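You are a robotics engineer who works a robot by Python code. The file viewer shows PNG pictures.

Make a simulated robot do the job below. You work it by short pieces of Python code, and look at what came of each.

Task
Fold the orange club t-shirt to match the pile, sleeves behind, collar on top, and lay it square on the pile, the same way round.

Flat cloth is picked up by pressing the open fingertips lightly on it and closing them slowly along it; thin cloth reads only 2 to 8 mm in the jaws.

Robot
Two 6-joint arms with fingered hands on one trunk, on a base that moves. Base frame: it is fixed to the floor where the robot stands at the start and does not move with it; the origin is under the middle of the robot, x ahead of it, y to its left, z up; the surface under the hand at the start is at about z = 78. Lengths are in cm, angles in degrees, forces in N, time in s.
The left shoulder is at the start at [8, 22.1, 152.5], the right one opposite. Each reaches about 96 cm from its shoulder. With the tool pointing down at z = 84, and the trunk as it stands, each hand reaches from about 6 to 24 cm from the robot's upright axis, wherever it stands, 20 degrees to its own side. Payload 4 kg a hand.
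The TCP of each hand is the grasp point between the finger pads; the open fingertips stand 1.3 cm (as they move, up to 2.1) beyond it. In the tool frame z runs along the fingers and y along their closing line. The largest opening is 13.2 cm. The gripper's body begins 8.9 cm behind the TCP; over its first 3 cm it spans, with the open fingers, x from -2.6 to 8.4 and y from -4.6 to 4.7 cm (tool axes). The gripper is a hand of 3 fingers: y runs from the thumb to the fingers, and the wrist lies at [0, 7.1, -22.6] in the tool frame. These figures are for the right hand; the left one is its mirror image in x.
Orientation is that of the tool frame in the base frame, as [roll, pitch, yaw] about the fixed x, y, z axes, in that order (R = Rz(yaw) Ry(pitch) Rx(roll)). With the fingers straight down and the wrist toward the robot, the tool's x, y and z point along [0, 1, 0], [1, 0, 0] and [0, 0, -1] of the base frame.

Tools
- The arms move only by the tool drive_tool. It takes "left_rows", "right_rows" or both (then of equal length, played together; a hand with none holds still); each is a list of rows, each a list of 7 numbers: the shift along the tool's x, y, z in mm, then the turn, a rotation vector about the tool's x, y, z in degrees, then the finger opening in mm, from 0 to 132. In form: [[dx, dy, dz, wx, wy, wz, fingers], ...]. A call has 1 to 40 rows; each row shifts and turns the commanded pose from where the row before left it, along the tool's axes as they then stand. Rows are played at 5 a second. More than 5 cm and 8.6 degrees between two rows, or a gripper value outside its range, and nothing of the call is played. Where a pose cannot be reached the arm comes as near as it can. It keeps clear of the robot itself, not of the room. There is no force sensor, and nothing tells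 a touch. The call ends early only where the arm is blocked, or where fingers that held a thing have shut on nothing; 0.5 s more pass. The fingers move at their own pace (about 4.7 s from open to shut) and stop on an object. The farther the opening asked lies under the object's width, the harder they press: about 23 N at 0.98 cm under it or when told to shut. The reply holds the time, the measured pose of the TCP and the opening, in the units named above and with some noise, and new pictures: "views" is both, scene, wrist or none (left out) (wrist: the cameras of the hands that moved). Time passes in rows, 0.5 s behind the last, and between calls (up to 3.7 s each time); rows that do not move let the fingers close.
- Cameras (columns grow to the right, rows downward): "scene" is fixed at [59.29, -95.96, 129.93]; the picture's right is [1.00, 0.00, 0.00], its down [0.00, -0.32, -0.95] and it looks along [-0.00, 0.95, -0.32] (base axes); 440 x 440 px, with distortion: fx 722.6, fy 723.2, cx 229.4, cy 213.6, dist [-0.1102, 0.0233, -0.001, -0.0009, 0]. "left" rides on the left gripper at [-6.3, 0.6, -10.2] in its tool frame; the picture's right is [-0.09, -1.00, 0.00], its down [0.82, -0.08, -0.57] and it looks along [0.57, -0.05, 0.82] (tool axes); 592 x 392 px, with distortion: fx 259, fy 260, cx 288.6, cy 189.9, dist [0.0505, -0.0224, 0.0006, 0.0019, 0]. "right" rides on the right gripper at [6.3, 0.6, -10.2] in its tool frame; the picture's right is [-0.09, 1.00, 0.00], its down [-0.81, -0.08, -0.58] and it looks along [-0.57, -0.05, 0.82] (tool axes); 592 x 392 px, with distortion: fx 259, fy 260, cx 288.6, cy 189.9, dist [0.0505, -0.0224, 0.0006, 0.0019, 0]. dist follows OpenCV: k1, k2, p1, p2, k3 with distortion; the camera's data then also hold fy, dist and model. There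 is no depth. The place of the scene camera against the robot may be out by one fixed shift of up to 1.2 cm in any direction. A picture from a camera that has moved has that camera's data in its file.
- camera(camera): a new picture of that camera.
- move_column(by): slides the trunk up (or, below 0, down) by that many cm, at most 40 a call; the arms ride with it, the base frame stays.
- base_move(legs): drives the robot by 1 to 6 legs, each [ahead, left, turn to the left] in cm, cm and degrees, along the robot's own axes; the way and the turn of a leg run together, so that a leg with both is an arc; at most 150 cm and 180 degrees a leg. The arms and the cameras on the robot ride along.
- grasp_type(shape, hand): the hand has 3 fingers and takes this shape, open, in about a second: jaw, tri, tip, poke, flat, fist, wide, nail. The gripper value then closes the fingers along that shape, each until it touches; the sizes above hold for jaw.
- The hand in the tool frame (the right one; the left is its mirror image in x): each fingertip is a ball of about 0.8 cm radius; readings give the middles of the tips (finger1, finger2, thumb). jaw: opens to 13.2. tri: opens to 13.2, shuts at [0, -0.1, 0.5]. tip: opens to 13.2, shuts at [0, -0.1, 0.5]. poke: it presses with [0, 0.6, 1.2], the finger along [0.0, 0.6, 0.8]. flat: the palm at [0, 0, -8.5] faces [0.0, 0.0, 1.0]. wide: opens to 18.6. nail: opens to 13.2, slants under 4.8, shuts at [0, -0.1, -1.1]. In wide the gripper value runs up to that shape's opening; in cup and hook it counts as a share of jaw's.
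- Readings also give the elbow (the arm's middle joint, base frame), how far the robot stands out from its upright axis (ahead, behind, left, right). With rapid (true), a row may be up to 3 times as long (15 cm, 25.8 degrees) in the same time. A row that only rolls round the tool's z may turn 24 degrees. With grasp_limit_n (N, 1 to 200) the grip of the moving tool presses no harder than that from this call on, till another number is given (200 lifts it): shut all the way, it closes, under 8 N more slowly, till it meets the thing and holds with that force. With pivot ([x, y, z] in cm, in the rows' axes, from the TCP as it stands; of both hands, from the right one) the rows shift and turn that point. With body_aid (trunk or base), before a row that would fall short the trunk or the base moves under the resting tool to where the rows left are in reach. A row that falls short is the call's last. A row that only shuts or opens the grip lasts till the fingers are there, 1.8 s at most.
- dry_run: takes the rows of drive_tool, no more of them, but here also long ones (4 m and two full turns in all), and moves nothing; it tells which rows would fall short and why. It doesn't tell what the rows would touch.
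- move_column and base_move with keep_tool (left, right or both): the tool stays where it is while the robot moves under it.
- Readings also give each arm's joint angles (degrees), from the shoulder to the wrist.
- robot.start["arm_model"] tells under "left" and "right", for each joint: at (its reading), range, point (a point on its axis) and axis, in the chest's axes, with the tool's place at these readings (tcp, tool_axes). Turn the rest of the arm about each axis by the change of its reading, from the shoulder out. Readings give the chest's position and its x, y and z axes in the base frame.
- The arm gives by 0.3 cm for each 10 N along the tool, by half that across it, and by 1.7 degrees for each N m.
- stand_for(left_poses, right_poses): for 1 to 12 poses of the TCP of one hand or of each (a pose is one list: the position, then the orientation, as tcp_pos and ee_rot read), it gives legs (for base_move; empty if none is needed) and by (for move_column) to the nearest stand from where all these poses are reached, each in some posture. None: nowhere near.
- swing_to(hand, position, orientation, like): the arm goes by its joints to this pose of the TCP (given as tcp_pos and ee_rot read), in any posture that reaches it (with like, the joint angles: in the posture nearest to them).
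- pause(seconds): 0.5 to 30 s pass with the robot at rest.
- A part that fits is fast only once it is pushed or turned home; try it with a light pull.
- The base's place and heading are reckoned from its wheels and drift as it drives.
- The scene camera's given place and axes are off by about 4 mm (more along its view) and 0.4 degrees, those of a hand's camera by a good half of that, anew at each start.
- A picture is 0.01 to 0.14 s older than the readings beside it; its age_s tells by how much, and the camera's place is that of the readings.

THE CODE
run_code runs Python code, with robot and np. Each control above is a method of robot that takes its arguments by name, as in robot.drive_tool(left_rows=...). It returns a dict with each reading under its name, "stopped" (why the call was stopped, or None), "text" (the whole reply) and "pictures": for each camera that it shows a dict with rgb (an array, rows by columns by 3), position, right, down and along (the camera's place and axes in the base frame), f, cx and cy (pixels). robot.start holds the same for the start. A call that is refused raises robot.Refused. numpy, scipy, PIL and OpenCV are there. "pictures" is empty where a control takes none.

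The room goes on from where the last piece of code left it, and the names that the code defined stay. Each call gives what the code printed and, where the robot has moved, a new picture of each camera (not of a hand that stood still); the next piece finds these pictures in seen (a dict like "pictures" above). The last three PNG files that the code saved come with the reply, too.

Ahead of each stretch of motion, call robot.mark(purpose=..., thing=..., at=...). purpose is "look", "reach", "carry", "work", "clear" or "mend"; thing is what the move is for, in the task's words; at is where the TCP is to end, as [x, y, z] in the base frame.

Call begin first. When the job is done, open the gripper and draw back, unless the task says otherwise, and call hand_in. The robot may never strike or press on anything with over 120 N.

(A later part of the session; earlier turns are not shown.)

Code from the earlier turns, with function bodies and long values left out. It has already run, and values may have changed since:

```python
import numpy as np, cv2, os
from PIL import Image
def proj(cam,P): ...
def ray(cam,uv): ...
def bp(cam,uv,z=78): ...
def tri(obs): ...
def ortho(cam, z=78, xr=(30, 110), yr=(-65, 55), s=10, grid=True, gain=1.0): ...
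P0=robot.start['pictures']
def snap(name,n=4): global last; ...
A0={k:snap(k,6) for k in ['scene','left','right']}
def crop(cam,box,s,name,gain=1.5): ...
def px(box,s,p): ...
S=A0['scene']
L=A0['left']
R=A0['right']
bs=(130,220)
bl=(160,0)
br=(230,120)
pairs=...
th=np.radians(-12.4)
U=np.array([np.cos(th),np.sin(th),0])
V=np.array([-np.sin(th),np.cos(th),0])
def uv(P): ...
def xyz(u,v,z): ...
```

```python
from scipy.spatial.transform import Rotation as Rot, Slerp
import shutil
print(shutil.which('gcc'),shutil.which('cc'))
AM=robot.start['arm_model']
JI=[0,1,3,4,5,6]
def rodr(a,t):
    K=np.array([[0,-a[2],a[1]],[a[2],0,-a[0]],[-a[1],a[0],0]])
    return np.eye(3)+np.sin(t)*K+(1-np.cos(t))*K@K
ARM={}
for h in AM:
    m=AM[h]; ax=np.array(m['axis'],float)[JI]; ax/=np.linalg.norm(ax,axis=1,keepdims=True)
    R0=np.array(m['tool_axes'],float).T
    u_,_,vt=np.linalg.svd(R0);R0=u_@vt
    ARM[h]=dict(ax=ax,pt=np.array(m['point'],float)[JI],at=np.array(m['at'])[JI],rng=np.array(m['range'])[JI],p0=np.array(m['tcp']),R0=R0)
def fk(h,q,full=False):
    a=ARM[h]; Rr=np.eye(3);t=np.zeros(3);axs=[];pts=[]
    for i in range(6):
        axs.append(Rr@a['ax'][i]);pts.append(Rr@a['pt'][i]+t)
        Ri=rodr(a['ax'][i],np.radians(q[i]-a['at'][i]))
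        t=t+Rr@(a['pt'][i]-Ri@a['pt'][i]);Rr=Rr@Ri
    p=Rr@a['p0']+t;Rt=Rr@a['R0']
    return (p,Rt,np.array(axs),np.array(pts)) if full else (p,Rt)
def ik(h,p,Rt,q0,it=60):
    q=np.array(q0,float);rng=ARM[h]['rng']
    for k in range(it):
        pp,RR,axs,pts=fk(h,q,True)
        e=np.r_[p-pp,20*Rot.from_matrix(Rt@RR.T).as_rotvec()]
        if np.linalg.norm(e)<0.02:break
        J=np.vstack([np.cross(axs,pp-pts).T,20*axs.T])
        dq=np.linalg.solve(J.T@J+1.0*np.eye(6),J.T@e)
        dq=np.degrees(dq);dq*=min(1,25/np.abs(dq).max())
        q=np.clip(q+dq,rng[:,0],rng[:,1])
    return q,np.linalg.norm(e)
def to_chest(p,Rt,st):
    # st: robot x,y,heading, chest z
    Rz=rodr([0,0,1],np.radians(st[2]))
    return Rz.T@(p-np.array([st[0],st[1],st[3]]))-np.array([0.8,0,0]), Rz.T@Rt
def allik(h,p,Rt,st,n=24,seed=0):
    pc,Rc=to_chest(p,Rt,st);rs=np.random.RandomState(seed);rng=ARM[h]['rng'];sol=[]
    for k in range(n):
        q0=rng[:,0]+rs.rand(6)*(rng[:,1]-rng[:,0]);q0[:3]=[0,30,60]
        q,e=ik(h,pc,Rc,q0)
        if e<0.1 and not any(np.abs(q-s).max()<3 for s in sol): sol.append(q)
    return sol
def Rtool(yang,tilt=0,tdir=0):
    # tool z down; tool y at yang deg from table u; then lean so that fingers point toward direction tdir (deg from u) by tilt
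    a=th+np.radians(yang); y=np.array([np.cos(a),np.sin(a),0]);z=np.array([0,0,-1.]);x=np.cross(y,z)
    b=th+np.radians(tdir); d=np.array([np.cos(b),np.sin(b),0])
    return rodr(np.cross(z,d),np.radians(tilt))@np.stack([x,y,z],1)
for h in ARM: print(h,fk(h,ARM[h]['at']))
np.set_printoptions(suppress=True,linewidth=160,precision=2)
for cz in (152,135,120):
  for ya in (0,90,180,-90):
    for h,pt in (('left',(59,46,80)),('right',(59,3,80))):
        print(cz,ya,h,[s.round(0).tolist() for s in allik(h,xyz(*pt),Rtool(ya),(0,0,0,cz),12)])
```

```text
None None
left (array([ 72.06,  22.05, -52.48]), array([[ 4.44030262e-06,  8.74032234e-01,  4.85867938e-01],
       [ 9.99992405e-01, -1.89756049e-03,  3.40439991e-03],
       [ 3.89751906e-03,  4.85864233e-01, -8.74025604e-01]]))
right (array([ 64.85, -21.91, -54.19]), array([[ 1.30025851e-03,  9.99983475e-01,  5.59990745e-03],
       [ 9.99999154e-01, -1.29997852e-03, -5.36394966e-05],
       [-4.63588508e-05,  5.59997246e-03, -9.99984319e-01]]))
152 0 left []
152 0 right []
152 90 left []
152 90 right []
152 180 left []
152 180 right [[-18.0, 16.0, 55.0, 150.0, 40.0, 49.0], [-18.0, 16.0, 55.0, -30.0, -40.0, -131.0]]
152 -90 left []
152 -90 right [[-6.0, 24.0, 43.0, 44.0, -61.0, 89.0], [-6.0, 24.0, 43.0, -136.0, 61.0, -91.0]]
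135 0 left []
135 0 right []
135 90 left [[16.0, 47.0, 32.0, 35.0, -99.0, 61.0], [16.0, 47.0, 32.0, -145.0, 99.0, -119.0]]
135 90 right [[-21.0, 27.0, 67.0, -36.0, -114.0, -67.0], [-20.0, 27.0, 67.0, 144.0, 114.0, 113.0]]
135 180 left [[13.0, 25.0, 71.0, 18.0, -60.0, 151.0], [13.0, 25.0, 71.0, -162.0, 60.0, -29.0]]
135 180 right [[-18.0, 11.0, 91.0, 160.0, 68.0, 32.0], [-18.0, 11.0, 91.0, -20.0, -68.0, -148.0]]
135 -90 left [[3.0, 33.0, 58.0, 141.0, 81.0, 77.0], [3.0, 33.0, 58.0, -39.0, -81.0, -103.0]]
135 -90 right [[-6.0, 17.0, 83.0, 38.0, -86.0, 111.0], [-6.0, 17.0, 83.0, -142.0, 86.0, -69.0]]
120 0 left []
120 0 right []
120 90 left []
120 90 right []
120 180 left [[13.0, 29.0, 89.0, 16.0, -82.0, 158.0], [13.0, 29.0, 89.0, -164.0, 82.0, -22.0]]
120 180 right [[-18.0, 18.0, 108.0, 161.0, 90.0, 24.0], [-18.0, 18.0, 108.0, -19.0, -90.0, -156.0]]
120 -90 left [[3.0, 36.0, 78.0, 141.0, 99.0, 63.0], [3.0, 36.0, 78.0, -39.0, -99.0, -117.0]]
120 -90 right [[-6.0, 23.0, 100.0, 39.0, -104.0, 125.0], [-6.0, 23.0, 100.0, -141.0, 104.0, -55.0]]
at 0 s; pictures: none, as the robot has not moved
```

```python
def stand(u,v,hd,cz):
    p=xyz(u,v,0); return (p[0],p[1],np.degrees(th)+hd,cz)
def pts_world(h,q,st):
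    p,Rt,axs,pts=fk(h,q,True)
    Rz=rodr([0,0,1],np.radians(st[2])); o=np.array([st[0],st[1],st[3]])
    f=lambda x:Rz@(x+np.array([.8,0,0]))+o
    return dict(sh=f(pts[1]),el=f(pts[2]),wr=f(pts[4]),w6=f(pts[5]),palm=f(p+Rt@[0,0,-11]),cam=f(p+Rt@[(6.3 if h=='right' else -6.3),.6,-10.2]),tcp=f(p),knu=f(p+Rt@[0,0,-5]))
def segd(a,b,c,d):
    t=np.linspace(0,1,12)[:,None]
    return np.linalg.norm((a+(b-a)*t)[:,None]-(c+(d-c)*t)[None],axis=2).min()
CAPS=[('sh','el',5.5),('el','wr',4.2),('wr','w6',4.8),('w6','palm',4.5),('palm','cam',2.3),('knu','tcp',2.6)]
def clear(ql,qr,st):
    a=pts_world('left',ql,st);b=pts_world('right',qr,st)
    return min(segd(a[i],a[j],b[k],b[l])-r1-r2 for i,j,r1 in CAPS for k,l,r2 in CAPS)
def solve(h,p,Rt,st,q0):
    pc,Rc=to_chest(p,Rt,st); return ik(h,pc,Rc,q0)
keys=[('1 pick',(77.9,45.5,80,168,0,0),(77.9,3,80,-168,0,0)),
('1 top',(70,45.5,119,168,15,0),(70,3,119,-168,15,0)),
('1 far',(88,45.5,118,168,30,0),(88,3,118,-168,30,0)),
('1 down',(48,45.5,81,165,45,0),(48,3,81,-165,45,0)),
('2 pick',(81,36,80,168,0,0),(72,3,80,-168,0,0)),
('2 down',(49,36,81,165,40,0),(58,3,81,-165,40,0)),
('3 pick',(63,2,80,90,0,0),(48,2,80,-90,0,0)),
('3 mid',(63,25,100,90,0,0),(48,25,100,-90,0,0)),
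('3 down',(63,47,82,90,30,-90),(48,47,82,-90,30,-90)),
('4 pick',(63,27,80,90,0,0),(48,27,80,-90,0,0)),
]
for su,sv in ((2,24),(2,20)):
 for cz in (128,134,140):
  st=stand(su,sv,0,cz); ql=np.array([0,30,70,10,-60,160.]);qr=ql.copy()
  print('stand',su,sv,cz)
  for n,l,r in keys:
    ql,el=solve('left',xyz(*l[:3]),Rtool(*l[3:]),st,ql);qr,er=solve('right',xyz(*r[:3]),Rtool(*r[3:]),st,qr)
    print('  ',n,ql.round(0),round(el,1),qr.round(0),round(er,1),'clr',round(clear(ql,qr,st),1))
```

```text
stand 2 24 128
   1 pick [  1.  38.  60.  10. -60. 165.] 0.0 [  0.  38.  60.   9. -60. 166.] 0.0 clr 33.2
   1 top [   1.   52.  108.    9. -106.  172.] 0.2 [   0.   52.  108.    8. -106.  172.] 0.3 clr 33.2
   1 far [  1.  59.  77.   9. -67. 167.] 0.0 [  0.  59.  77.   9. -67. 167.] 0.0 clr 33.2
   1 down [  4. -33. 125.  59. -16. 110.] 0.0 [  2. -33. 125.  55. -15. 114.] 0.0 clr 31.1
   2 pick [ -8.  47.  44.   4. -52. 172.] 1.0 [  0.  28.  78.   9. -67. 167.] 0.0 clr 25.3
   2 down [-25. -26. 127. -35. -26. 172.] 13.0 [  2. -15. 117.  27. -25. 143.] 0.0 clr 24.7
   3 pick [-35.  47.  44.  34. -70. 119.] 0.0 [  10.    3.  113.   45. -115.  100.] 0.7 clr 1.6
   3 mid [ -15.   40.   93.   43. -114.  130.] 0.0 [ -23.   25.  122.   44. -115.  145.] 3.1 clr 1.1
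   3 down [  19.   29.   69.   71. -111.   91.] 0.0 [-53.  43.  56.   6. -91. 144.] 0.0 clr -3.4
   4 pick [-13.  27.  80.  39. -95. 111.] 0.0 [-26.   8. 107.  36. -94. 125.] 0.0 clr 2.0
stand 2 24 134
   1 pick [  1.  39.  49.  11. -49. 163.] 0.0 [  0.  39.  49.  10. -49. 164.] 0.0 clr 33.2
   1 top [   1.   44.  110.    9. -100.  172.] 0.0 [   0.   44.  110.    8. -100.  172.] 0.0 clr 33.2
   1 far [  1.  53.  78.  10. -62. 166.] 0.0 [  0.  53.  78.   9. -62. 166.] 0.0 clr 33.2
   1 down [  4. -32. 115.  94. -14.  74.] 0.0 [  3. -32. 115.  95. -12.  73.] 0.0 clr 31.2
   2 pick [ -8.  52.  24.   5. -37. 172.] 0.4 [  0.  27.  70.   9. -58. 165.] 0.0 clr 25.2
   2 down [-29. -25. 118. -53. -24. 172.] 20.1 [  1. -15. 107.  42. -17. 127.] 0.0 clr 23.3
   3 pick [-35.  52.  24.  39. -57. 109.] 0.0 [  10.    1.  105.   42. -109.   93.] 0.0 clr 2.0
   3 mid [ -15.   35.   91.   41. -108.  124.] 0.0 [ -23.   18.  120.   40. -114.  138.] 0.0 clr 2.0
   3 down [  19.   29.   58.   68. -107.   81.] 0.0 [-53.  44.  45.   6. -81. 143.] 0.0 clr -3.1
   4 pick [-13.  26.  72.  39. -88. 105.] 0.0 [-26.   6.  99.  36. -86. 119.] 0.0 clr 2.0
stand 2 24 140
   1 pick [  1.  45.  28.  15. -35. 158.] 0.0 [  0.  45.  28.  14. -35. 159.] 0.0 clr 33.2
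   1 top [  1.  37. 110.   9. -93. 171.] 0.0 [  0.  37. 110.   8. -93. 171.] 0.0 clr 33.2
   1 far [  1.  47.  77.  10. -56. 165.] 0.0 [  0.  48.  77.  10. -56. 165.] 0.0 clr 33.2
   1 down [  4. -29. 103. 126. -17.  41.] 0.0 [ -2. -30. 105. -37.  11. 172.] 12.8 clr 32.6
   2 pick [ -8.  47.  27. 164.  33. -15.] 8.5 [  0.  28.  58.  11. -47. 163.] 0.0 clr 26.2
   2 down [-24. -25. 103.  89.  14.  84.] 0.0 [  2. -14.  95.  77. -11.  91.] 0.0 clr 24.7
   3 pick [-38.  63.   8. 164.  50. -71.] 28.7 [  10.    0.   96.   40. -102.   86.] 0.0 clr 9.5
   3 mid [ -17.   41.   75.   39.  -99. -172.] 26.5 [ -23.   12.  116.   38. -106.  131.] 0.0 clr 2.9
   3 down [  16.   50.   22.   70.  -96. -172.] 45.0 [-53.  51.  20.   7. -63. 141.] 0.0 clr 2.4
   4 pick [ -13.   55.   15.   45.  -65. -172.] 38.1 [-26.   5.  90.  36. -78. 114.] 0.0 clr 9.9
stand 2 20 128
   1 pick [  5.  39.  59.  12. -60. 161.] 0.0 [ -3.  39.  60.   6. -59. 170.] 0.0 clr 33.2
   1 top [   6.   52.  107.   13. -106.  171.] 0.0 [  -4.   52.  107.    4. -105.  172.] 0.9 clr 33.1
   1 far [  5.  59.  77.  13. -67. 164.] 0.0 [ -3.  59.  77.   5. -67. 170.] 0.0 clr 33.1
   1 down [ 17. -32. 125.  72. -28.  97.] 0.0 [-11. -33. 125.  -6.  -9. 172.] 1.4 clr 31.2
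   2 pick [ -4.  46.  46.   6. -53. 170.] 0.0 [ -4.  28.  78.   6. -66. 171.] 0.0 clr 25.2
   2 down [-13. -29. 126.  -8. -18. 172.] 2.6 [ -7. -15. 116.   8. -23. 162.] 0.0 clr 24.9
   3 pick [-32.  42.  54.  34. -75. 119.] 0.0 [   5.    3.  114.   44. -113.  105.] 0.0 clr 2.0
   3 mid [ -11.   39.   95.   45. -115.  128.] 0.9 [ -28.   27.  119.   40. -115.  146.] 1.5 clr 0.7
   3 down [  23.   31.   65.   71. -114.   88.] 0.0 [-55.  52.  40.   6. -84. 145.] 0.0 clr -4.6
   4 pick [ -9.  25.  82.  40. -98. 108.] 0.0 [-30.  11. 103.  34. -91. 128.] 0.0 clr 2.0
stand 2 20 134
   1 pick [  5.  40.  48.  14. -50. 158.] 0.0 [ -3.  39.  48.   7. -49. 169.] 0.0 clr 33.2
   1 top [   6.   44.  109.   13. -100.  169.] 0.0 [ -4.  44. 109.   4. -99. 172.] 0.8 clr 33.1
   1 far [  5.  53.  78.  14. -62. 163.] 0.0 [ -3.  53.  78.   5. -61. 170.] 0.0 clr 33.1
   1 down [ 17. -31. 114.  90. -27.  77.] 0.0 [-11. -31. 114.  34.   1. 136.] 0.1 clr 31.3
   2 pick [ -4.  50.  29.   8. -39. 168.] 0.0 [ -4.  27.  69.   6. -57. 170.] 0.0 clr 25.2
   2 down [-12. -29. 116. -13.  -9. 172.] 4.5 [ -7. -15. 106.  14. -13. 156.] 0.0 clr 25.1
   3 pick [-32.  43.  41.  37. -66. 112.] 0.0 [   5.    0.  106.   42. -105.   97.] 0.0 clr 2.0
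   3 mid [ -11.   34.   93.   43. -111.  123.] 0.0 [ -28.   20.  116.   37. -111.  140.] 0.0 clr 1.6
   3 down [  23.   33.   52.   67. -110.   77.] 0.0 [-55.  60.  12.   7. -64. 143.] 0.1 clr -4.2
   4 pick [ -9.  24.  74.  39. -91. 102.] 0.0 [ -31.   17.   89.   34.  -84. -172.] 24.4 clr -0.4
stand 2 20 140
   1 pick [  5.  46.  26.  19. -35. 152.] 0.0 [ -3.  45.  27.  10. -33. 165.] 0.0 clr 33.1
   1 top [  6.  37. 110.  12. -93. 168.] 0.0 [ -4.  37. 110.   4. -92. 172.] 0.6 clr 33.1
   1 far [  5.  48.  77.  14. -56. 161.] 0.0 [ -3.  48.  77.   5. -55. 169.] 0.0 clr 33.1
   1 down [ 17. -28. 102. 108. -28.  57.] 0.0 [-11. -29. 102.   8.  10. 162.] 0.0 clr 31.6
   2 pick [ -4.  56.   6.  11. -23. 165.] 2.9 [ -4.  28.  57.   7. -46. 169.] 0.0 clr 25.1
   2 down [   1.  124.    2. -111.  109.  -49.] 90.7 [ -7. -14.  95.  50.  -4. 119.] 0.0 clr 33.2
   3 pick [ -14.  124.    2. -101.  113. -172.] 109.5 [  5.  -1.  97.  40. -98.  91.] 0.0 clr 32.4
   3 mid [   0.  124.    2.  -88.  115. -172.] 95.8 [ -28.   15.  113.   36. -103.  134.] 0.0 clr 32.6
   3 down [  25.  124.    2.  -98.  115. -172.] 105.8 [-55.  49.  27.   6. -67. 143.] 2.7 clr 21.8
   4 pick [  16.  124.    2.  -95.  115. -172.] 110.2 [-30.   8.  86.  35. -75. 117.] 0.0 clr 32.9
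at 0 s; pictures: none, as the robot has not moved
```

```python
HS=('left','right')
def Rof(e): return Rot.from_euler('xyz',e,degrees=True).as_matrix()
def eul(Rm): return Rot.from_matrix(Rm).as_euler('xyz',degrees=True)
cur=dict(robot.start)
def upd(r):
    for k,v in r.items():
        if k!='pictures': cur[k]=v
    return r
def meas(h): return np.array(cur[h+'_tcp_pos'],float),Rof(cur[h+'_ee_rot'])
def qnow(h): return np.array(cur[h+'_joint angles'],float)[JI]
def stnow():
    b=cur['robot x, y, heading']; return (b[0],b[1],b[2],cur['chest position'][2])
def show():
    print('t',cur['time_s'],'stopped',cur['stopped'],'base',cur['robot x, y, heading'],'chest',cur['chest position'])
    for h in HS: print(h,'uvz',uv(meas(h)[0]).round(2),'rot',cur[h+'_ee_rot'],'w',cur[h+'_gripper_width'],'tips',cur[h+'_fingertips'],'q',qnow(h))
def leg_to(x,y,hd):
    b=cur['robot x, y, heading']; t=np.radians(hd-b[2]); a=np.radians(b[2])
    d=np.array([[np.cos(a),np.sin(a)],[-np.sin(a),np.cos(a)]])@np.array([x-b[0],y-b[1]])
    if abs(t)>1e-4:
        Vm=np.array([[np.sin(t)/t,-(1-np.cos(t))/t],[(1-np.cos(t))/t,np.sin(t)/t]]); d=np.linalg.solve(Vm,d)
    return [float(d[0]),float(d[1]),float(np.degrees(t))]
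def fkw(h,q,st):
    p,Rt=fk(h,q); Rz=rodr([0,0,1],np.radians(st[2])); return Rz@(p+np.array([.8,0,0]))+np.array([st[0],st[1],st[3]]),Rz@Rt
def mkrows(p0,R0,path):
    rows=[]
    for p,Rm,w in path:
        d=R0.T@(p-p0)*10; rv=np.degrees(Rot.from_matrix(R0.T@Rm).as_rotvec())
        rows.append([*map(float,d),*map(float,rv),float(w)]); p0,R0=p,Rm
    return rows
def rowmax(rows):
    a=np.array(rows); return round(np.linalg.norm(a[:,:3],axis=1).max(),1),round(np.linalg.norm(a[:,3:6],axis=1).max(),1)
def trap(n,f=0.2):
    t=(np.arange(n)+.5)/n; v=np.minimum(1,np.minimum(t,1-t)/f); s=np.cumsum(v); return s/s[-1]
st=stand(2,24,0,152.46)
leg=leg_to(*st[:3]); print(leg)
robot.mark(purpose='reach',thing='orange club t-shirt',at=xyz(77.9,45.5,80).tolist())
r=upd(robot.base_move(legs=[leg])); show()
```

```text
[4.756726411237046, 23.719410518671953, -12.200000000000001]
t 2.7 stopped None base [7.15, 22.42, -11.7] chest [7.65, 22.41, 152.46]
left uvz [74.56 46.54 99.44] rot [151.4, -0.3, 78.3] w 13.18 tips [[-1.16, 7.4, 0.48], [1.22, 7.44, 0.51], [0.02, -7.49, 0.35]] q [  -0.1   36.5   57.    -0.2 -104.7    0.1]
right uvz [67.93  2.48 97.74] rot [-179.8, 0.0, 78.3] w 13.18 tips [[1.13, 7.36, 0.52], [-1.18, 7.41, 0.47], [0.04, -7.52, 0.44]] q [  -0.1   52.5   23.3    0.1 -115.8    0.2]
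at 3 s; pictures: scene, right, left
```

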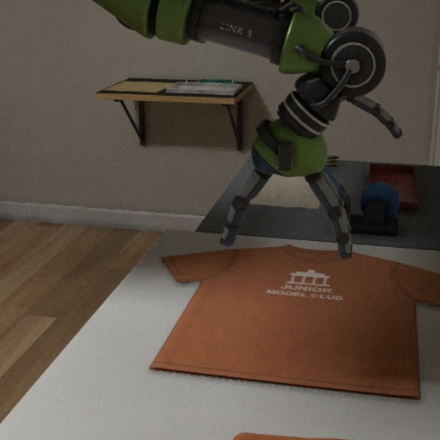

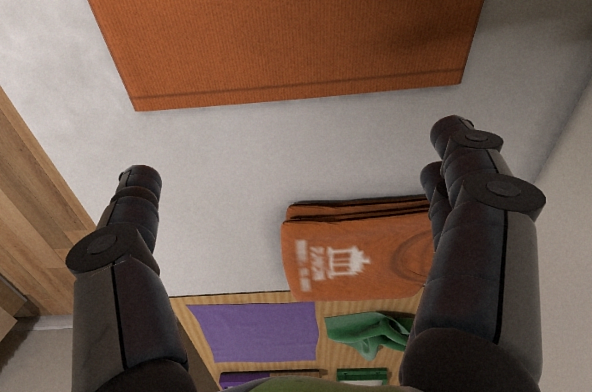

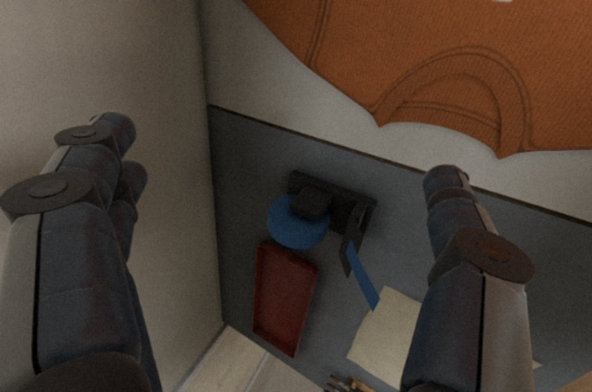

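```python
A1={k:snap(k,5) for k in ['left','right']}
def ortho2(cam,z=78.4,ur=(34,102),vr=(-38,56),s=12,gain=1.4,step=10):
    us=ur[1]-(np.arange(int((ur[1]-ur[0])*s))+.5)/s; vs=vr[1]-(np.arange(int((vr[1]-vr[0])*s))+.5)/s
    Uu,Vv=np.meshgrid(us,vs,indexing='ij')
    P=Uu[...,None]*U+Vv[...,None]*V+np.array([0,0,z])
    q=np.nan_to_num(proj(cam,P),nan=-10).astype(np.float32)
    im=cv2.remap(cam['rgb'],q[...,0],q[...,1],cv2.INTER_CUBIC)
    im=np.clip(im*gain,0,255).astype(np.uint8)
    if step:
        ov=im.copy()
        for x in range(int(np.ceil(ur[0]/step)*step),int(ur[1])+1,step):
            r=int((ur[1]-x)*s); cv2.line(ov,(0,r),(im.shape[1],r),(0,255,255),1)
        for y in range(int(np.ceil(vr[0]/step)*step),int(vr[1])+1,step):
            c=int((vr[1]-y)*s); cv2.line(ov,(c,0),(c,im.shape[0]),(0,255,255),1)
        im=cv2.addWeighted(ov,.35,im,.65,0)
        for x in range(int(np.ceil(ur[0]/step)*step),int(ur[1])+1,step): cv2.putText(im,f'u{x}',(2,int((ur[1]-x)*s)-2),0,0.45,(255,255,0),1)
        for y in range(int(np.ceil(vr[0]/step)*step),int(vr[1])+1,step): cv2.putText(im,f'v{y}',(int((vr[1]-y)*s)+2,12),0,0.45,(255,255,0),1)
    return im
def save(im,n): Image.fromarray(im).save(n)
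crop(A1['right'],(260,180,450,320),7,'c1.png',1.6)
R1=A1['right'];L1=A1['left']
print('hem',uv(bp(R1,[(135,111),(460,83.5)],78.4)),'collar',uv(bp(L1,[(500,158.5),(380,126)],78.4)))
save(np.hstack([ortho2(A0['right'],81,(58,96),(-40,-8),20,step=5),ortho2(R1,81,(58,96),(-40,-8),20,step=5)]),'c2.png')
st=stnow(); stlow=st[:3]+(129,)
for h,p,a in (('left',(77.9,45.5,80),173),('right',(77.9,3,80),-173)):
    for z in (80,86): print(h,solve(h,xyz(p[0],p[1],z),Rtool(a),stlow,[0,38,60,10,-60,165]))
```

```text
hem [[50.23  0.44 78.4 ]
 [86.03  0.44 78.4 ]] collar [[62.23 50.57 78.4 ]
 [73.83 50.47 78.4 ]]
left (array([ -0.  ,  38.38,  58.49,   5.86, -57.49, 170.92]), np.float64(0.0006789811930744767))
left (array([ -0.  ,  39.47,  66.59,   5.38, -66.64, 171.94]), np.float64(0.006554333902896474))
right (array([  0.05,  37.3 ,  60.41,   4.8 , -58.2 , 172.  ]), np.float64(0.23118710603171921))
right (array([  0.05,  38.54,  68.28,   4.42, -67.29, 172.  ]), np.float64(0.5463038776906429))
at 3 s; pictures: c1.png, c2.png
```

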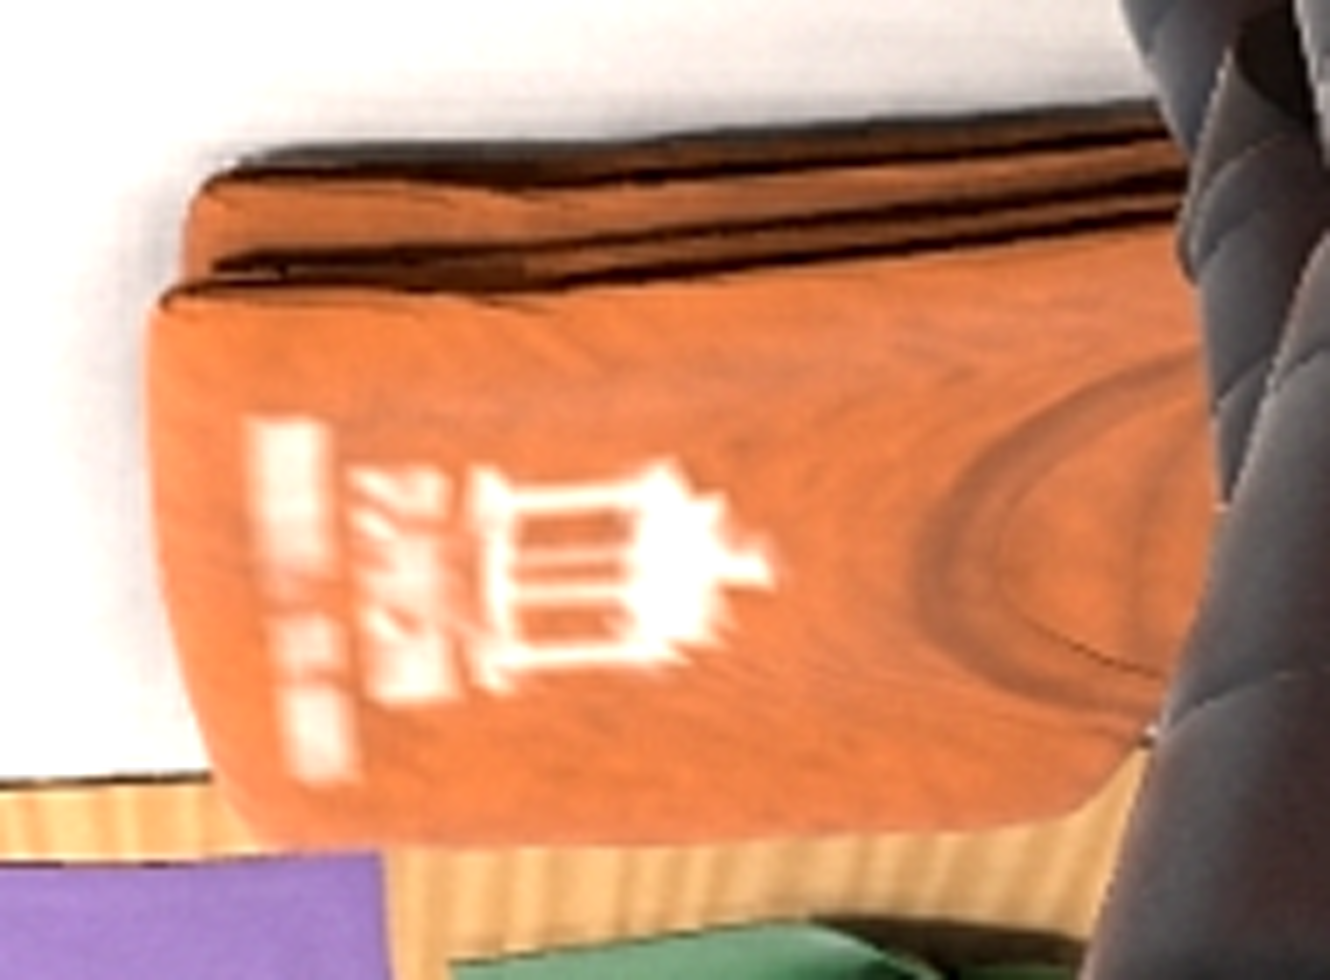

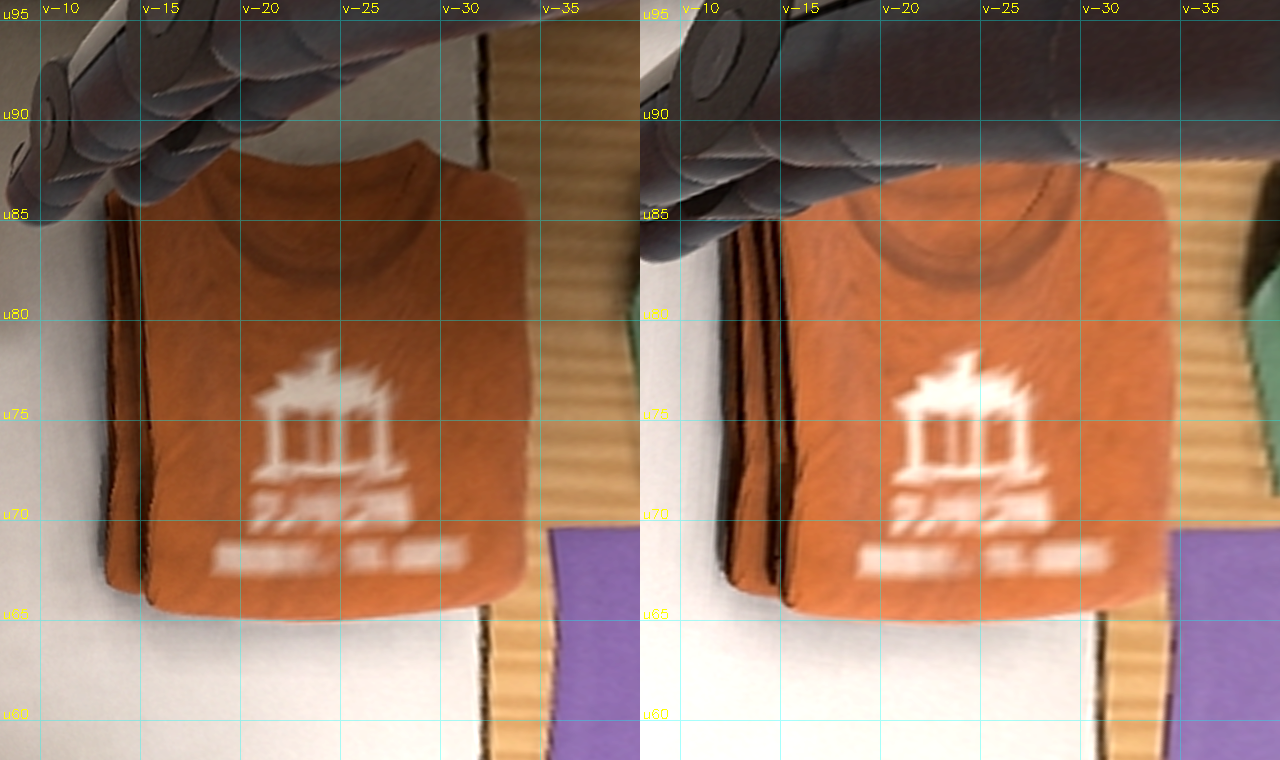

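```python
st=stnow()
tg={'left':(xyz(77.9,45.5,109.5),Rtool(171)),'right':(xyz(77.9,3.0,109.5),Rtool(-169))}
def jpath(h,pt,Rt,qguess,n,w0,w1,f=0.2):
    st=stnow(); q0=qnow(h); q0=np.clip(q0,ARM[h]['rng'][:,0],ARM[h]['rng'][:,1]); q1,e=solve(h,pt,Rt,st,qguess); print(h,q1,e)
    pm,Rm=meas(h); p00,R00=fkw(h,q0,st); out=[];qs=[]
    for s in trap(n,f):
        q=q0+(q1-q0)*s; p,Rr=fkw(h,q,st); qs.append(q)
        out.append((p+(1-s)*(pm-p00),Rr,w0+(w1-w0)*s))
    return out,qs
paths={};qq={}
for h in HS:
    paths[h],qq[h]=jpath(h,*tg[h],[0,38,66,8,-66,168],28,132,58)
    print(np.array([uv(p[0]) for p in paths[h]])[::3].round(1).tolist())
rows={h:mkrows(*meas(h),paths[h]) for h in HS}
print([rowmax(rows[h]) for h in HS],min(clear(a,b,st) for a,b in zip(qq['left'],qq['right'])))
print(robot.dry_run(left_rows=rows['left'],right_rows=rows['right'])['text'])
```

```text
left [  0.23  39.57  66.49   6.92 -66.86 169.62] 0.00028948274595975244
[[74.6, 46.6, 99.5], [75.8, 48.1, 100.4], [77.2, 50.9, 102.3], [77.5, 53.1, 104.1], [77.0, 54.3, 105.5], [76.2, 54.0, 106.4], [75.8, 52.3, 107.1], [76.2, 49.4, 107.9], [77.4, 46.5, 109.0], [77.9, 45.5, 109.5]]
right [  0.51  38.68  68.1    7.48 -67.68 168.83] 0.0003061095129734632
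[[68.1, 2.4, 97.7], [69.9, 0.9, 98.0], [72.9, -1.8, 99.2], [74.7, -4.2, 101.1], [75.2, -5.4, 103.0], [75.2, -5.2, 104.6], [75.3, -3.6, 105.8], [76.0, -0.9, 107.1], [77.3, 2.0, 108.8], [77.9, 3.0, 109.5]]
[(np.float64(13.1), np.float64(7.9)), (np.float64(15.2), np.float64(8.3))] 26.94414967437095
every row is in reach
left fingertips at the last pose, as now bent (base frame): [[79.3, 31.7, 109.1], [78.4, 29.4, 109.1], [92.7, 25.1, 109.2]]
right fingertips at the last pose, as now bent (base frame): [[69.0, -14.7, 109.2], [69.1, -12.3, 109.2], [83.9, -13.9, 109.3]]
at 3 s; pictures: scene
```

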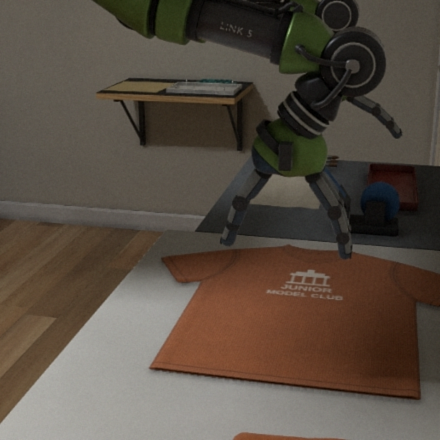

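```python
robot.mark(purpose='reach',thing='orange club t-shirt',at=xyz(77.9,45.5,80).tolist())
r=upd(robot.drive_tool(left_rows=rows['left'],right_rows=rows['right'],views='both')); show()
B0=r['pictures']
if not r['stopped']:
    r=upd(robot.move_column(by=-23.5)); show()
```

```text
t 9.6 stopped None base [7.15, 22.42, -11.7] chest [7.68, 22.51, 152.46]
left uvz [ 77.79  45.64 109.54] rot [-180.0, -0.2, -111.3] w 5.77 tips [[-1.23, 3.76, 0.43], [1.2, 3.68, 0.47], [-0.04, -3.86, 0.42]] q [  0.2  39.4  67.8   7.1 -67.6 169.9]
right uvz [ 77.55   3.11 109.72] rot [-180.0, -0.2, -91.4] w 5.86 tips [[1.27, 3.81, 0.48], [-1.2, 3.74, 0.46], [-0.03, -3.78, 0.41]] q [  0.5  38.   70.5   7.2 -69.  168.9]
t 13.2 stopped None base [7.15, 22.42, -11.7] chest [7.59, 22.52, 129.0]
left uvz [77.72 45.59 86.1 ] rot [-180.0, -0.2, -111.3] w 5.77 tips [[-1.23, 3.76, 0.43], [1.2, 3.68, 0.47], [-0.04, -3.86, 0.42]] q [  0.2  39.4  67.7   7.  -67.6 169.9]
right uvz [77.54  3.09 86.29] rot [-180.0, -0.2, -91.4] w 5.86 tips [[1.27, 3.81, 0.48], [-1.2, 3.74, 0.46], [-0.03, -3.78, 0.41]] q [  0.5  38.2  70.3   7.2 -68.9 168.9]
at 13 s; pictures: scene, right, left
```

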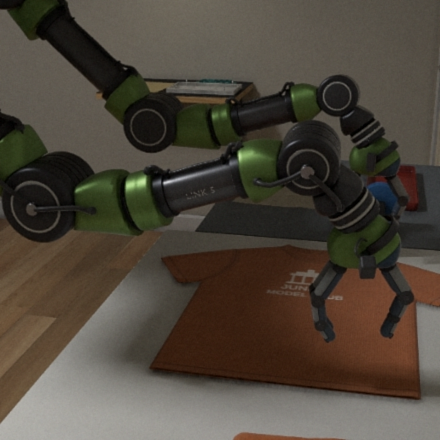

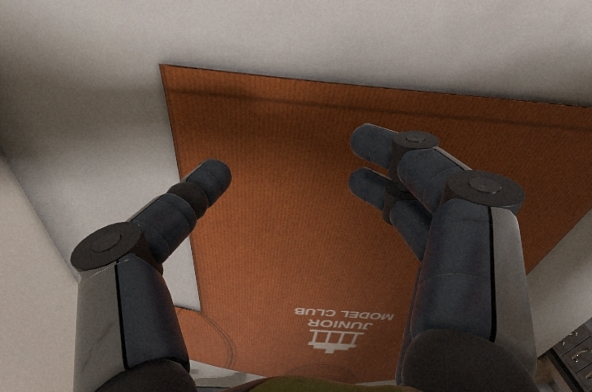

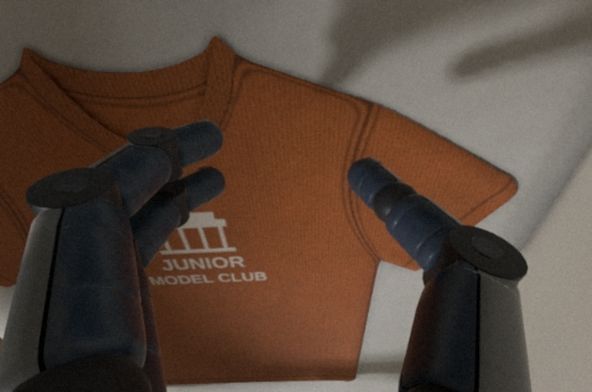

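```python
B1={k:snap(k,4) for k in HS}
save(np.vstack([np.hstack([ortho2(B0[h],78.4,(46,100),(-6,56),10,step=5) for h in HS]),np.hstack([ortho2(B1[h],78.4,(46,100),(-6,56),10,step=5) for h in HS])]),'c1.png')
def gray(im): return cv2.cvtColor(im,cv2.COLOR_RGB2GRAY).astype(np.float32)
def sweep(ca,cb,ur,vr,zs=np.arange(77.4,79.6,0.1),s=12):
    out=[]
    for z in zs:
        a=gray(ortho2(ca,z,ur,vr,s,1,0));b=gray(ortho2(cb,z,(ur[0]-1.5,ur[1]+1.5),(vr[0]-1.5,vr[1]+1.5),s,1,0))
        a=cv2.GaussianBlur(a,(0,0),1.5);b=cv2.GaussianBlur(b,(0,0),1.5)
        m=cv2.matchTemplate(b,a,cv2.TM_CCOEFF_NORMED); _,mx,_,loc=cv2.minMaxLoc(m)
        out.append((round(z,2),round(mx,2),round(-(loc[1]/s-1.5),2),round(-(loc[0]/s-1.5),2)))
    return out
zs=np.arange(77.6,79.3,0.4)
print('print L/R',sweep(B1['left'],B1['right'],(64,74),(26,33),zs))
print('print L/L',sweep(B1['left'],B0['left'],(64,74),(26,33),zs))
print('print R/R',sweep(B1['right'],B0['right'],(64,74),(26,33),zs))
print('collar L/L',sweep(B1['left'],B0['left'],(70,78),(47,52),zs))
print('collar L/L0',sweep(B1['left'],A0['left'],(70,78),(47,52),zs))
print('hem R/R',sweep(B1['right'],B0['right'],(82,88),(-1,4),zs))
print('hem R/R1',sweep(B1['right'],A1['right'],(82,88),(-1,4),zs))
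```

```text
print L/R [(np.float64(77.6), 0.79, 0.5, 1.5), (np.float64(78.0), 0.95, 0.42, 0.5), (np.float64(78.4), 0.95, 0.42, -0.75), (np.float64(78.8), 0.51, 0.42, -1.5), (np.float64(79.2), 0.46, -1.0, -0.83)]
print L/L [(np.float64(77.6), 0.71, 0.25, 0.67), (np.float64(78.0), 0.72, 0.08, 0.42), (np.float64(78.4), 0.73, -0.0, 0.17), (np.float64(78.8), 0.72, -0.17, -0.08), (np.float64(79.2), 0.71, -0.25, -0.42)]
print R/R [(np.float64(77.6), 0.72, 0.17, -0.42), (np.float64(78.0), 0.74, -0.0, -0.0), (np.float64(78.4), 0.74, -0.08, 0.42), (np.float64(78.8), 0.72, -0.17, 0.83), (np.float64(79.2), 0.71, -0.33, 1.25)]
collar L/L [(np.float64(77.6), 0.97, 0.08, 0.08), (np.float64(78.0), 0.97, -0.0, -0.0), (np.float64(78.4), 0.97, -0.0, -0.0), (np.float64(78.8), 0.97, -0.08, -0.0), (np.float64(79.2), 0.97, -0.08, -0.08)]
collar L/L0 [(np.float64(77.6), 0.98, 0.67, 0.5), (np.float64(78.0), 0.98, 0.42, 0.25), (np.float64(78.4), 0.98, 0.25, -0.08), (np.float64(78.8), 0.98, -0.0, -0.42), (np.float64(79.2), 0.97, -0.25, -0.67)]
hem R/R [(np.float64(77.6), 0.99, -0.08, -0.0), (np.float64(78.0), 0.99, 0.08, -0.0), (np.float64(78.4), 0.99, 0.17, 0.08), (np.float64(78.8), 0.99, 0.25, 0.08), (np.float64(79.2), 0.99, 0.33, 0.17)]
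hem R/R1 [(np.float64(77.6), 0.96, -0.08, -0.58), (np.float64(78.0), 0.95, -0.17, -0.42), (np.float64(78.4), 0.95, -0.25, -0.25), (np.float64(78.8), 0.94, -0.25, -0.08), (np.float64(79.2), 0.94, -0.33, 0.08)]
at 13 s; pictures: c1.png
```

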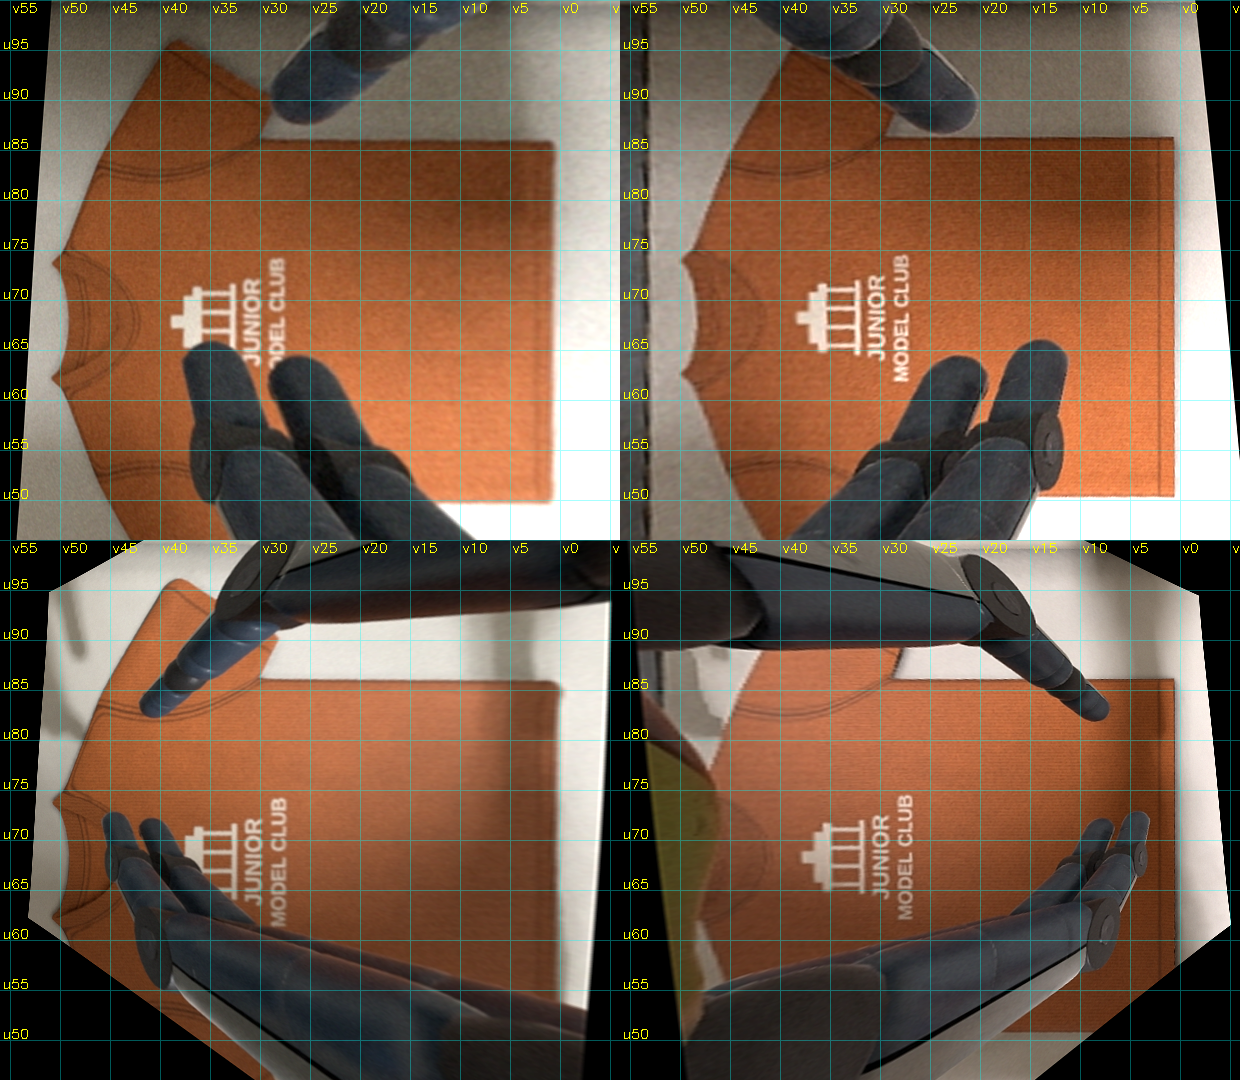

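```python
cmd={h:meas(h) for h in HS}
def go(paths,views='both',dry=False,**kw):
    rows={h:mkrows(*cmd[h],paths[h]) for h in paths}
    args={h+'_rows':rows[h] for h in rows}
    print('rows',len(next(iter(rows.values()))),{h:tuple(map(float,rowmax(rows[h]))) for h in rows})
    if dry:
        print(robot.dry_run(**args)['text']); return
    r=upd(robot.drive_tool(views=views,**args,**kw))
    for h in paths: cmd[h]=paths[h][-1][:2]
    show()
    for h in paths: print(h,'meas-cmd',uv(meas(h)[0]-cmd[h][0]).round(2),np.degrees(Rot.from_matrix(meas(h)[1]@cmd[h][1].T).as_rotvec()).round(1))
    return r
def line(h,p1,R1,n,w0,w1=None,prof=None,start=None):
    p0,R0=start if start is not None else cmd[h]; w1=w0 if w1 is None else w1
    rv=Rot.from_matrix(R0.T@R1).as_rotvec()
    ss=trap(n,.3) if prof is None else prof
    return [(p0+(p1-p0)*s,R0@Rot.from_rotvec(rv*s).as_matrix(),w0+(w1-w0)*s) for s in ss]
prof=[.15,.42,.68,.84,.93,.975,1]
robot.mark(purpose='reach',thing='orange club t-shirt',at=xyz(77.8,45.5,79.15).tolist())
r=go({'left':line('left',xyz(77.8,45.5,79.15),Rtool(171),7,58,prof=prof),'right':line('right',xyz(78.0,3.0,79.15),Rtool(-169),7,58,prof=prof)})
```

```text
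rows 7 {'left': (18.8, 0.1), 'right': (19.3, 0.1)}
t 15.3 stopped None base [7.14, 22.42, -11.7] chest [7.33, 22.58, 129.02]
left uvz [77.83 45.52 79.57] rot [179.9, -0.2, -111.4] w 5.83 tips [[-1.23, 3.76, 0.43], [1.2, 3.68, 0.47], [-0.04, -3.86, 0.42]] q [  0.1  38.9  57.5   7.6 -57.  168.4]
right uvz [78.    3.   79.55] rot [179.8, 0.2, -91.4] w 5.89 tips [[1.27, 3.81, 0.48], [-1.2, 3.74, 0.46], [-0.03, -3.78, 0.41]] q [  0.8  38.3  58.6   8.5 -57.9 167.1]
left meas-cmd [0.03 0.02 0.42] [-0.1  0.2 -0. ]
right meas-cmd [-0.  -0.   0.4] [0.2 0.2 0. ]
at 15 s; pictures: scene, right, left
```

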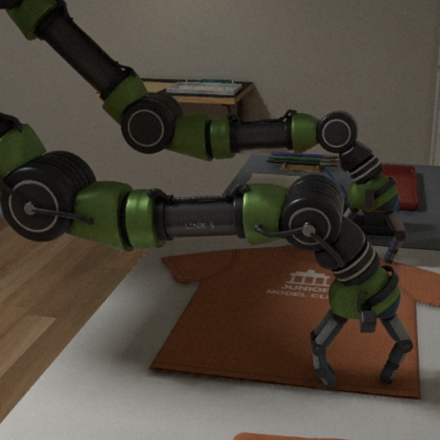

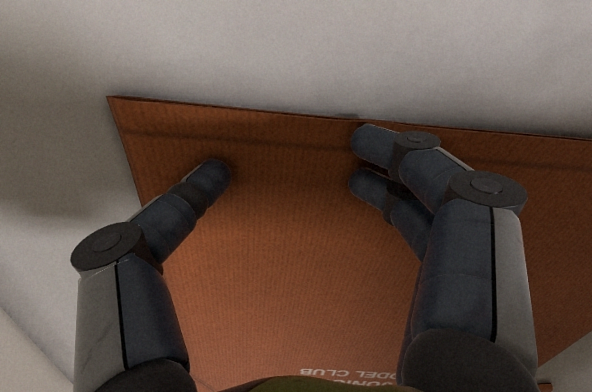

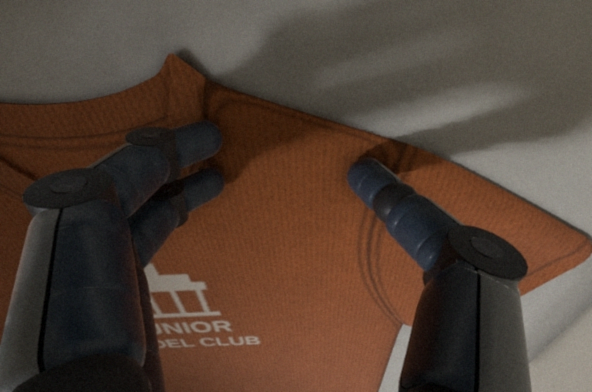

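```python
robot.mark(purpose='reach',thing='orange club t-shirt',at=xyz(77.8,45.5,79.35).tolist())
ws=[54,49,44,39,34,29,24,19,14,7,0,0]
paths={}
for h in HS:
    p,Rm=cmd[h]; p=p.copy(); p[2]=79.35
    paths[h]=[(p,Rm,w) for w in ws]
r=go(paths)
```

```text
rows 12 {'left': (2.0, 0.0), 'right': (2.0, 0.0)}
t 20.0 stopped None base [7.15, 22.42, -11.7] chest [7.53, 22.53, 129.0]
left uvz [77.75 45.55 79.42] rot [179.9, 0.2, -111.4] w 1.08 tips [[-1.15, 0.88, 0.32], [1.25, 0.85, 0.32], [-0.03, -0.73, 0.03]] q [  0.   38.4  58.4   7.1 -57.3 168.5]
right uvz [78.    2.98 79.32] rot [179.9, 0.3, -91.4] w 1.27 tips [[1.19, 0.8, 0.22], [-1.26, 0.82, 0.25], [0.1, -0.67, -0.02]] q [  0.8  37.8  59.2   8.6 -57.8 167. ]
left meas-cmd [-0.05  0.05  0.07] [0.2 0.  0. ]
right meas-cmd [-0.   -0.02 -0.03] [0.3 0.1 0. ]
at 20 s; pictures: scene, right, left
```

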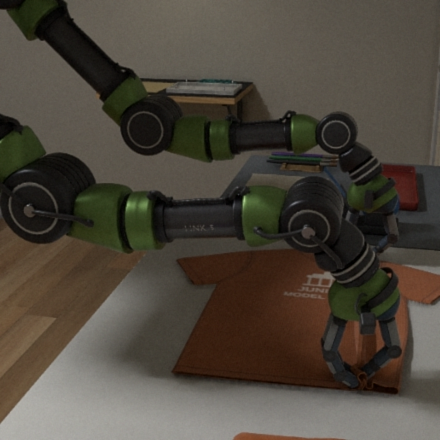

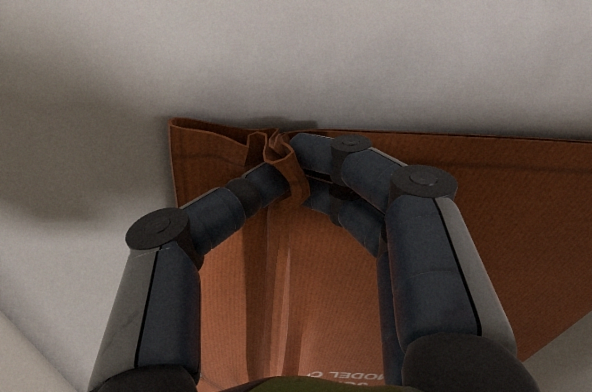

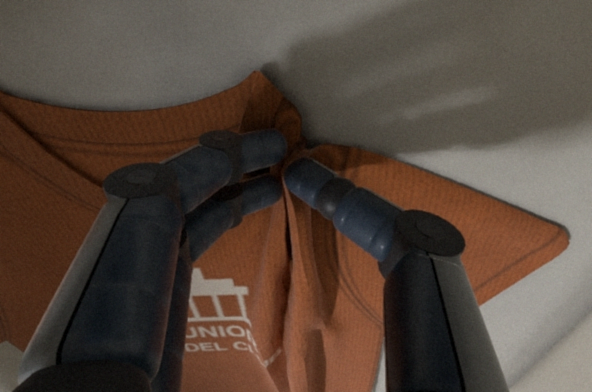

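```python
C={k:snap(k,6) for k in ['scene','left','right']}
crop(C['right'],(150,95,380,290),6,'c1.png',2.0)
crop(C['left'],(190,50,420,290),5,'c2.png',2.0)
crop(C['scene'],(160,230,440,420),5,'c3.png',2.0)
```

```text
at 20 s; pictures: c1.png, c2.png, c3.png
```

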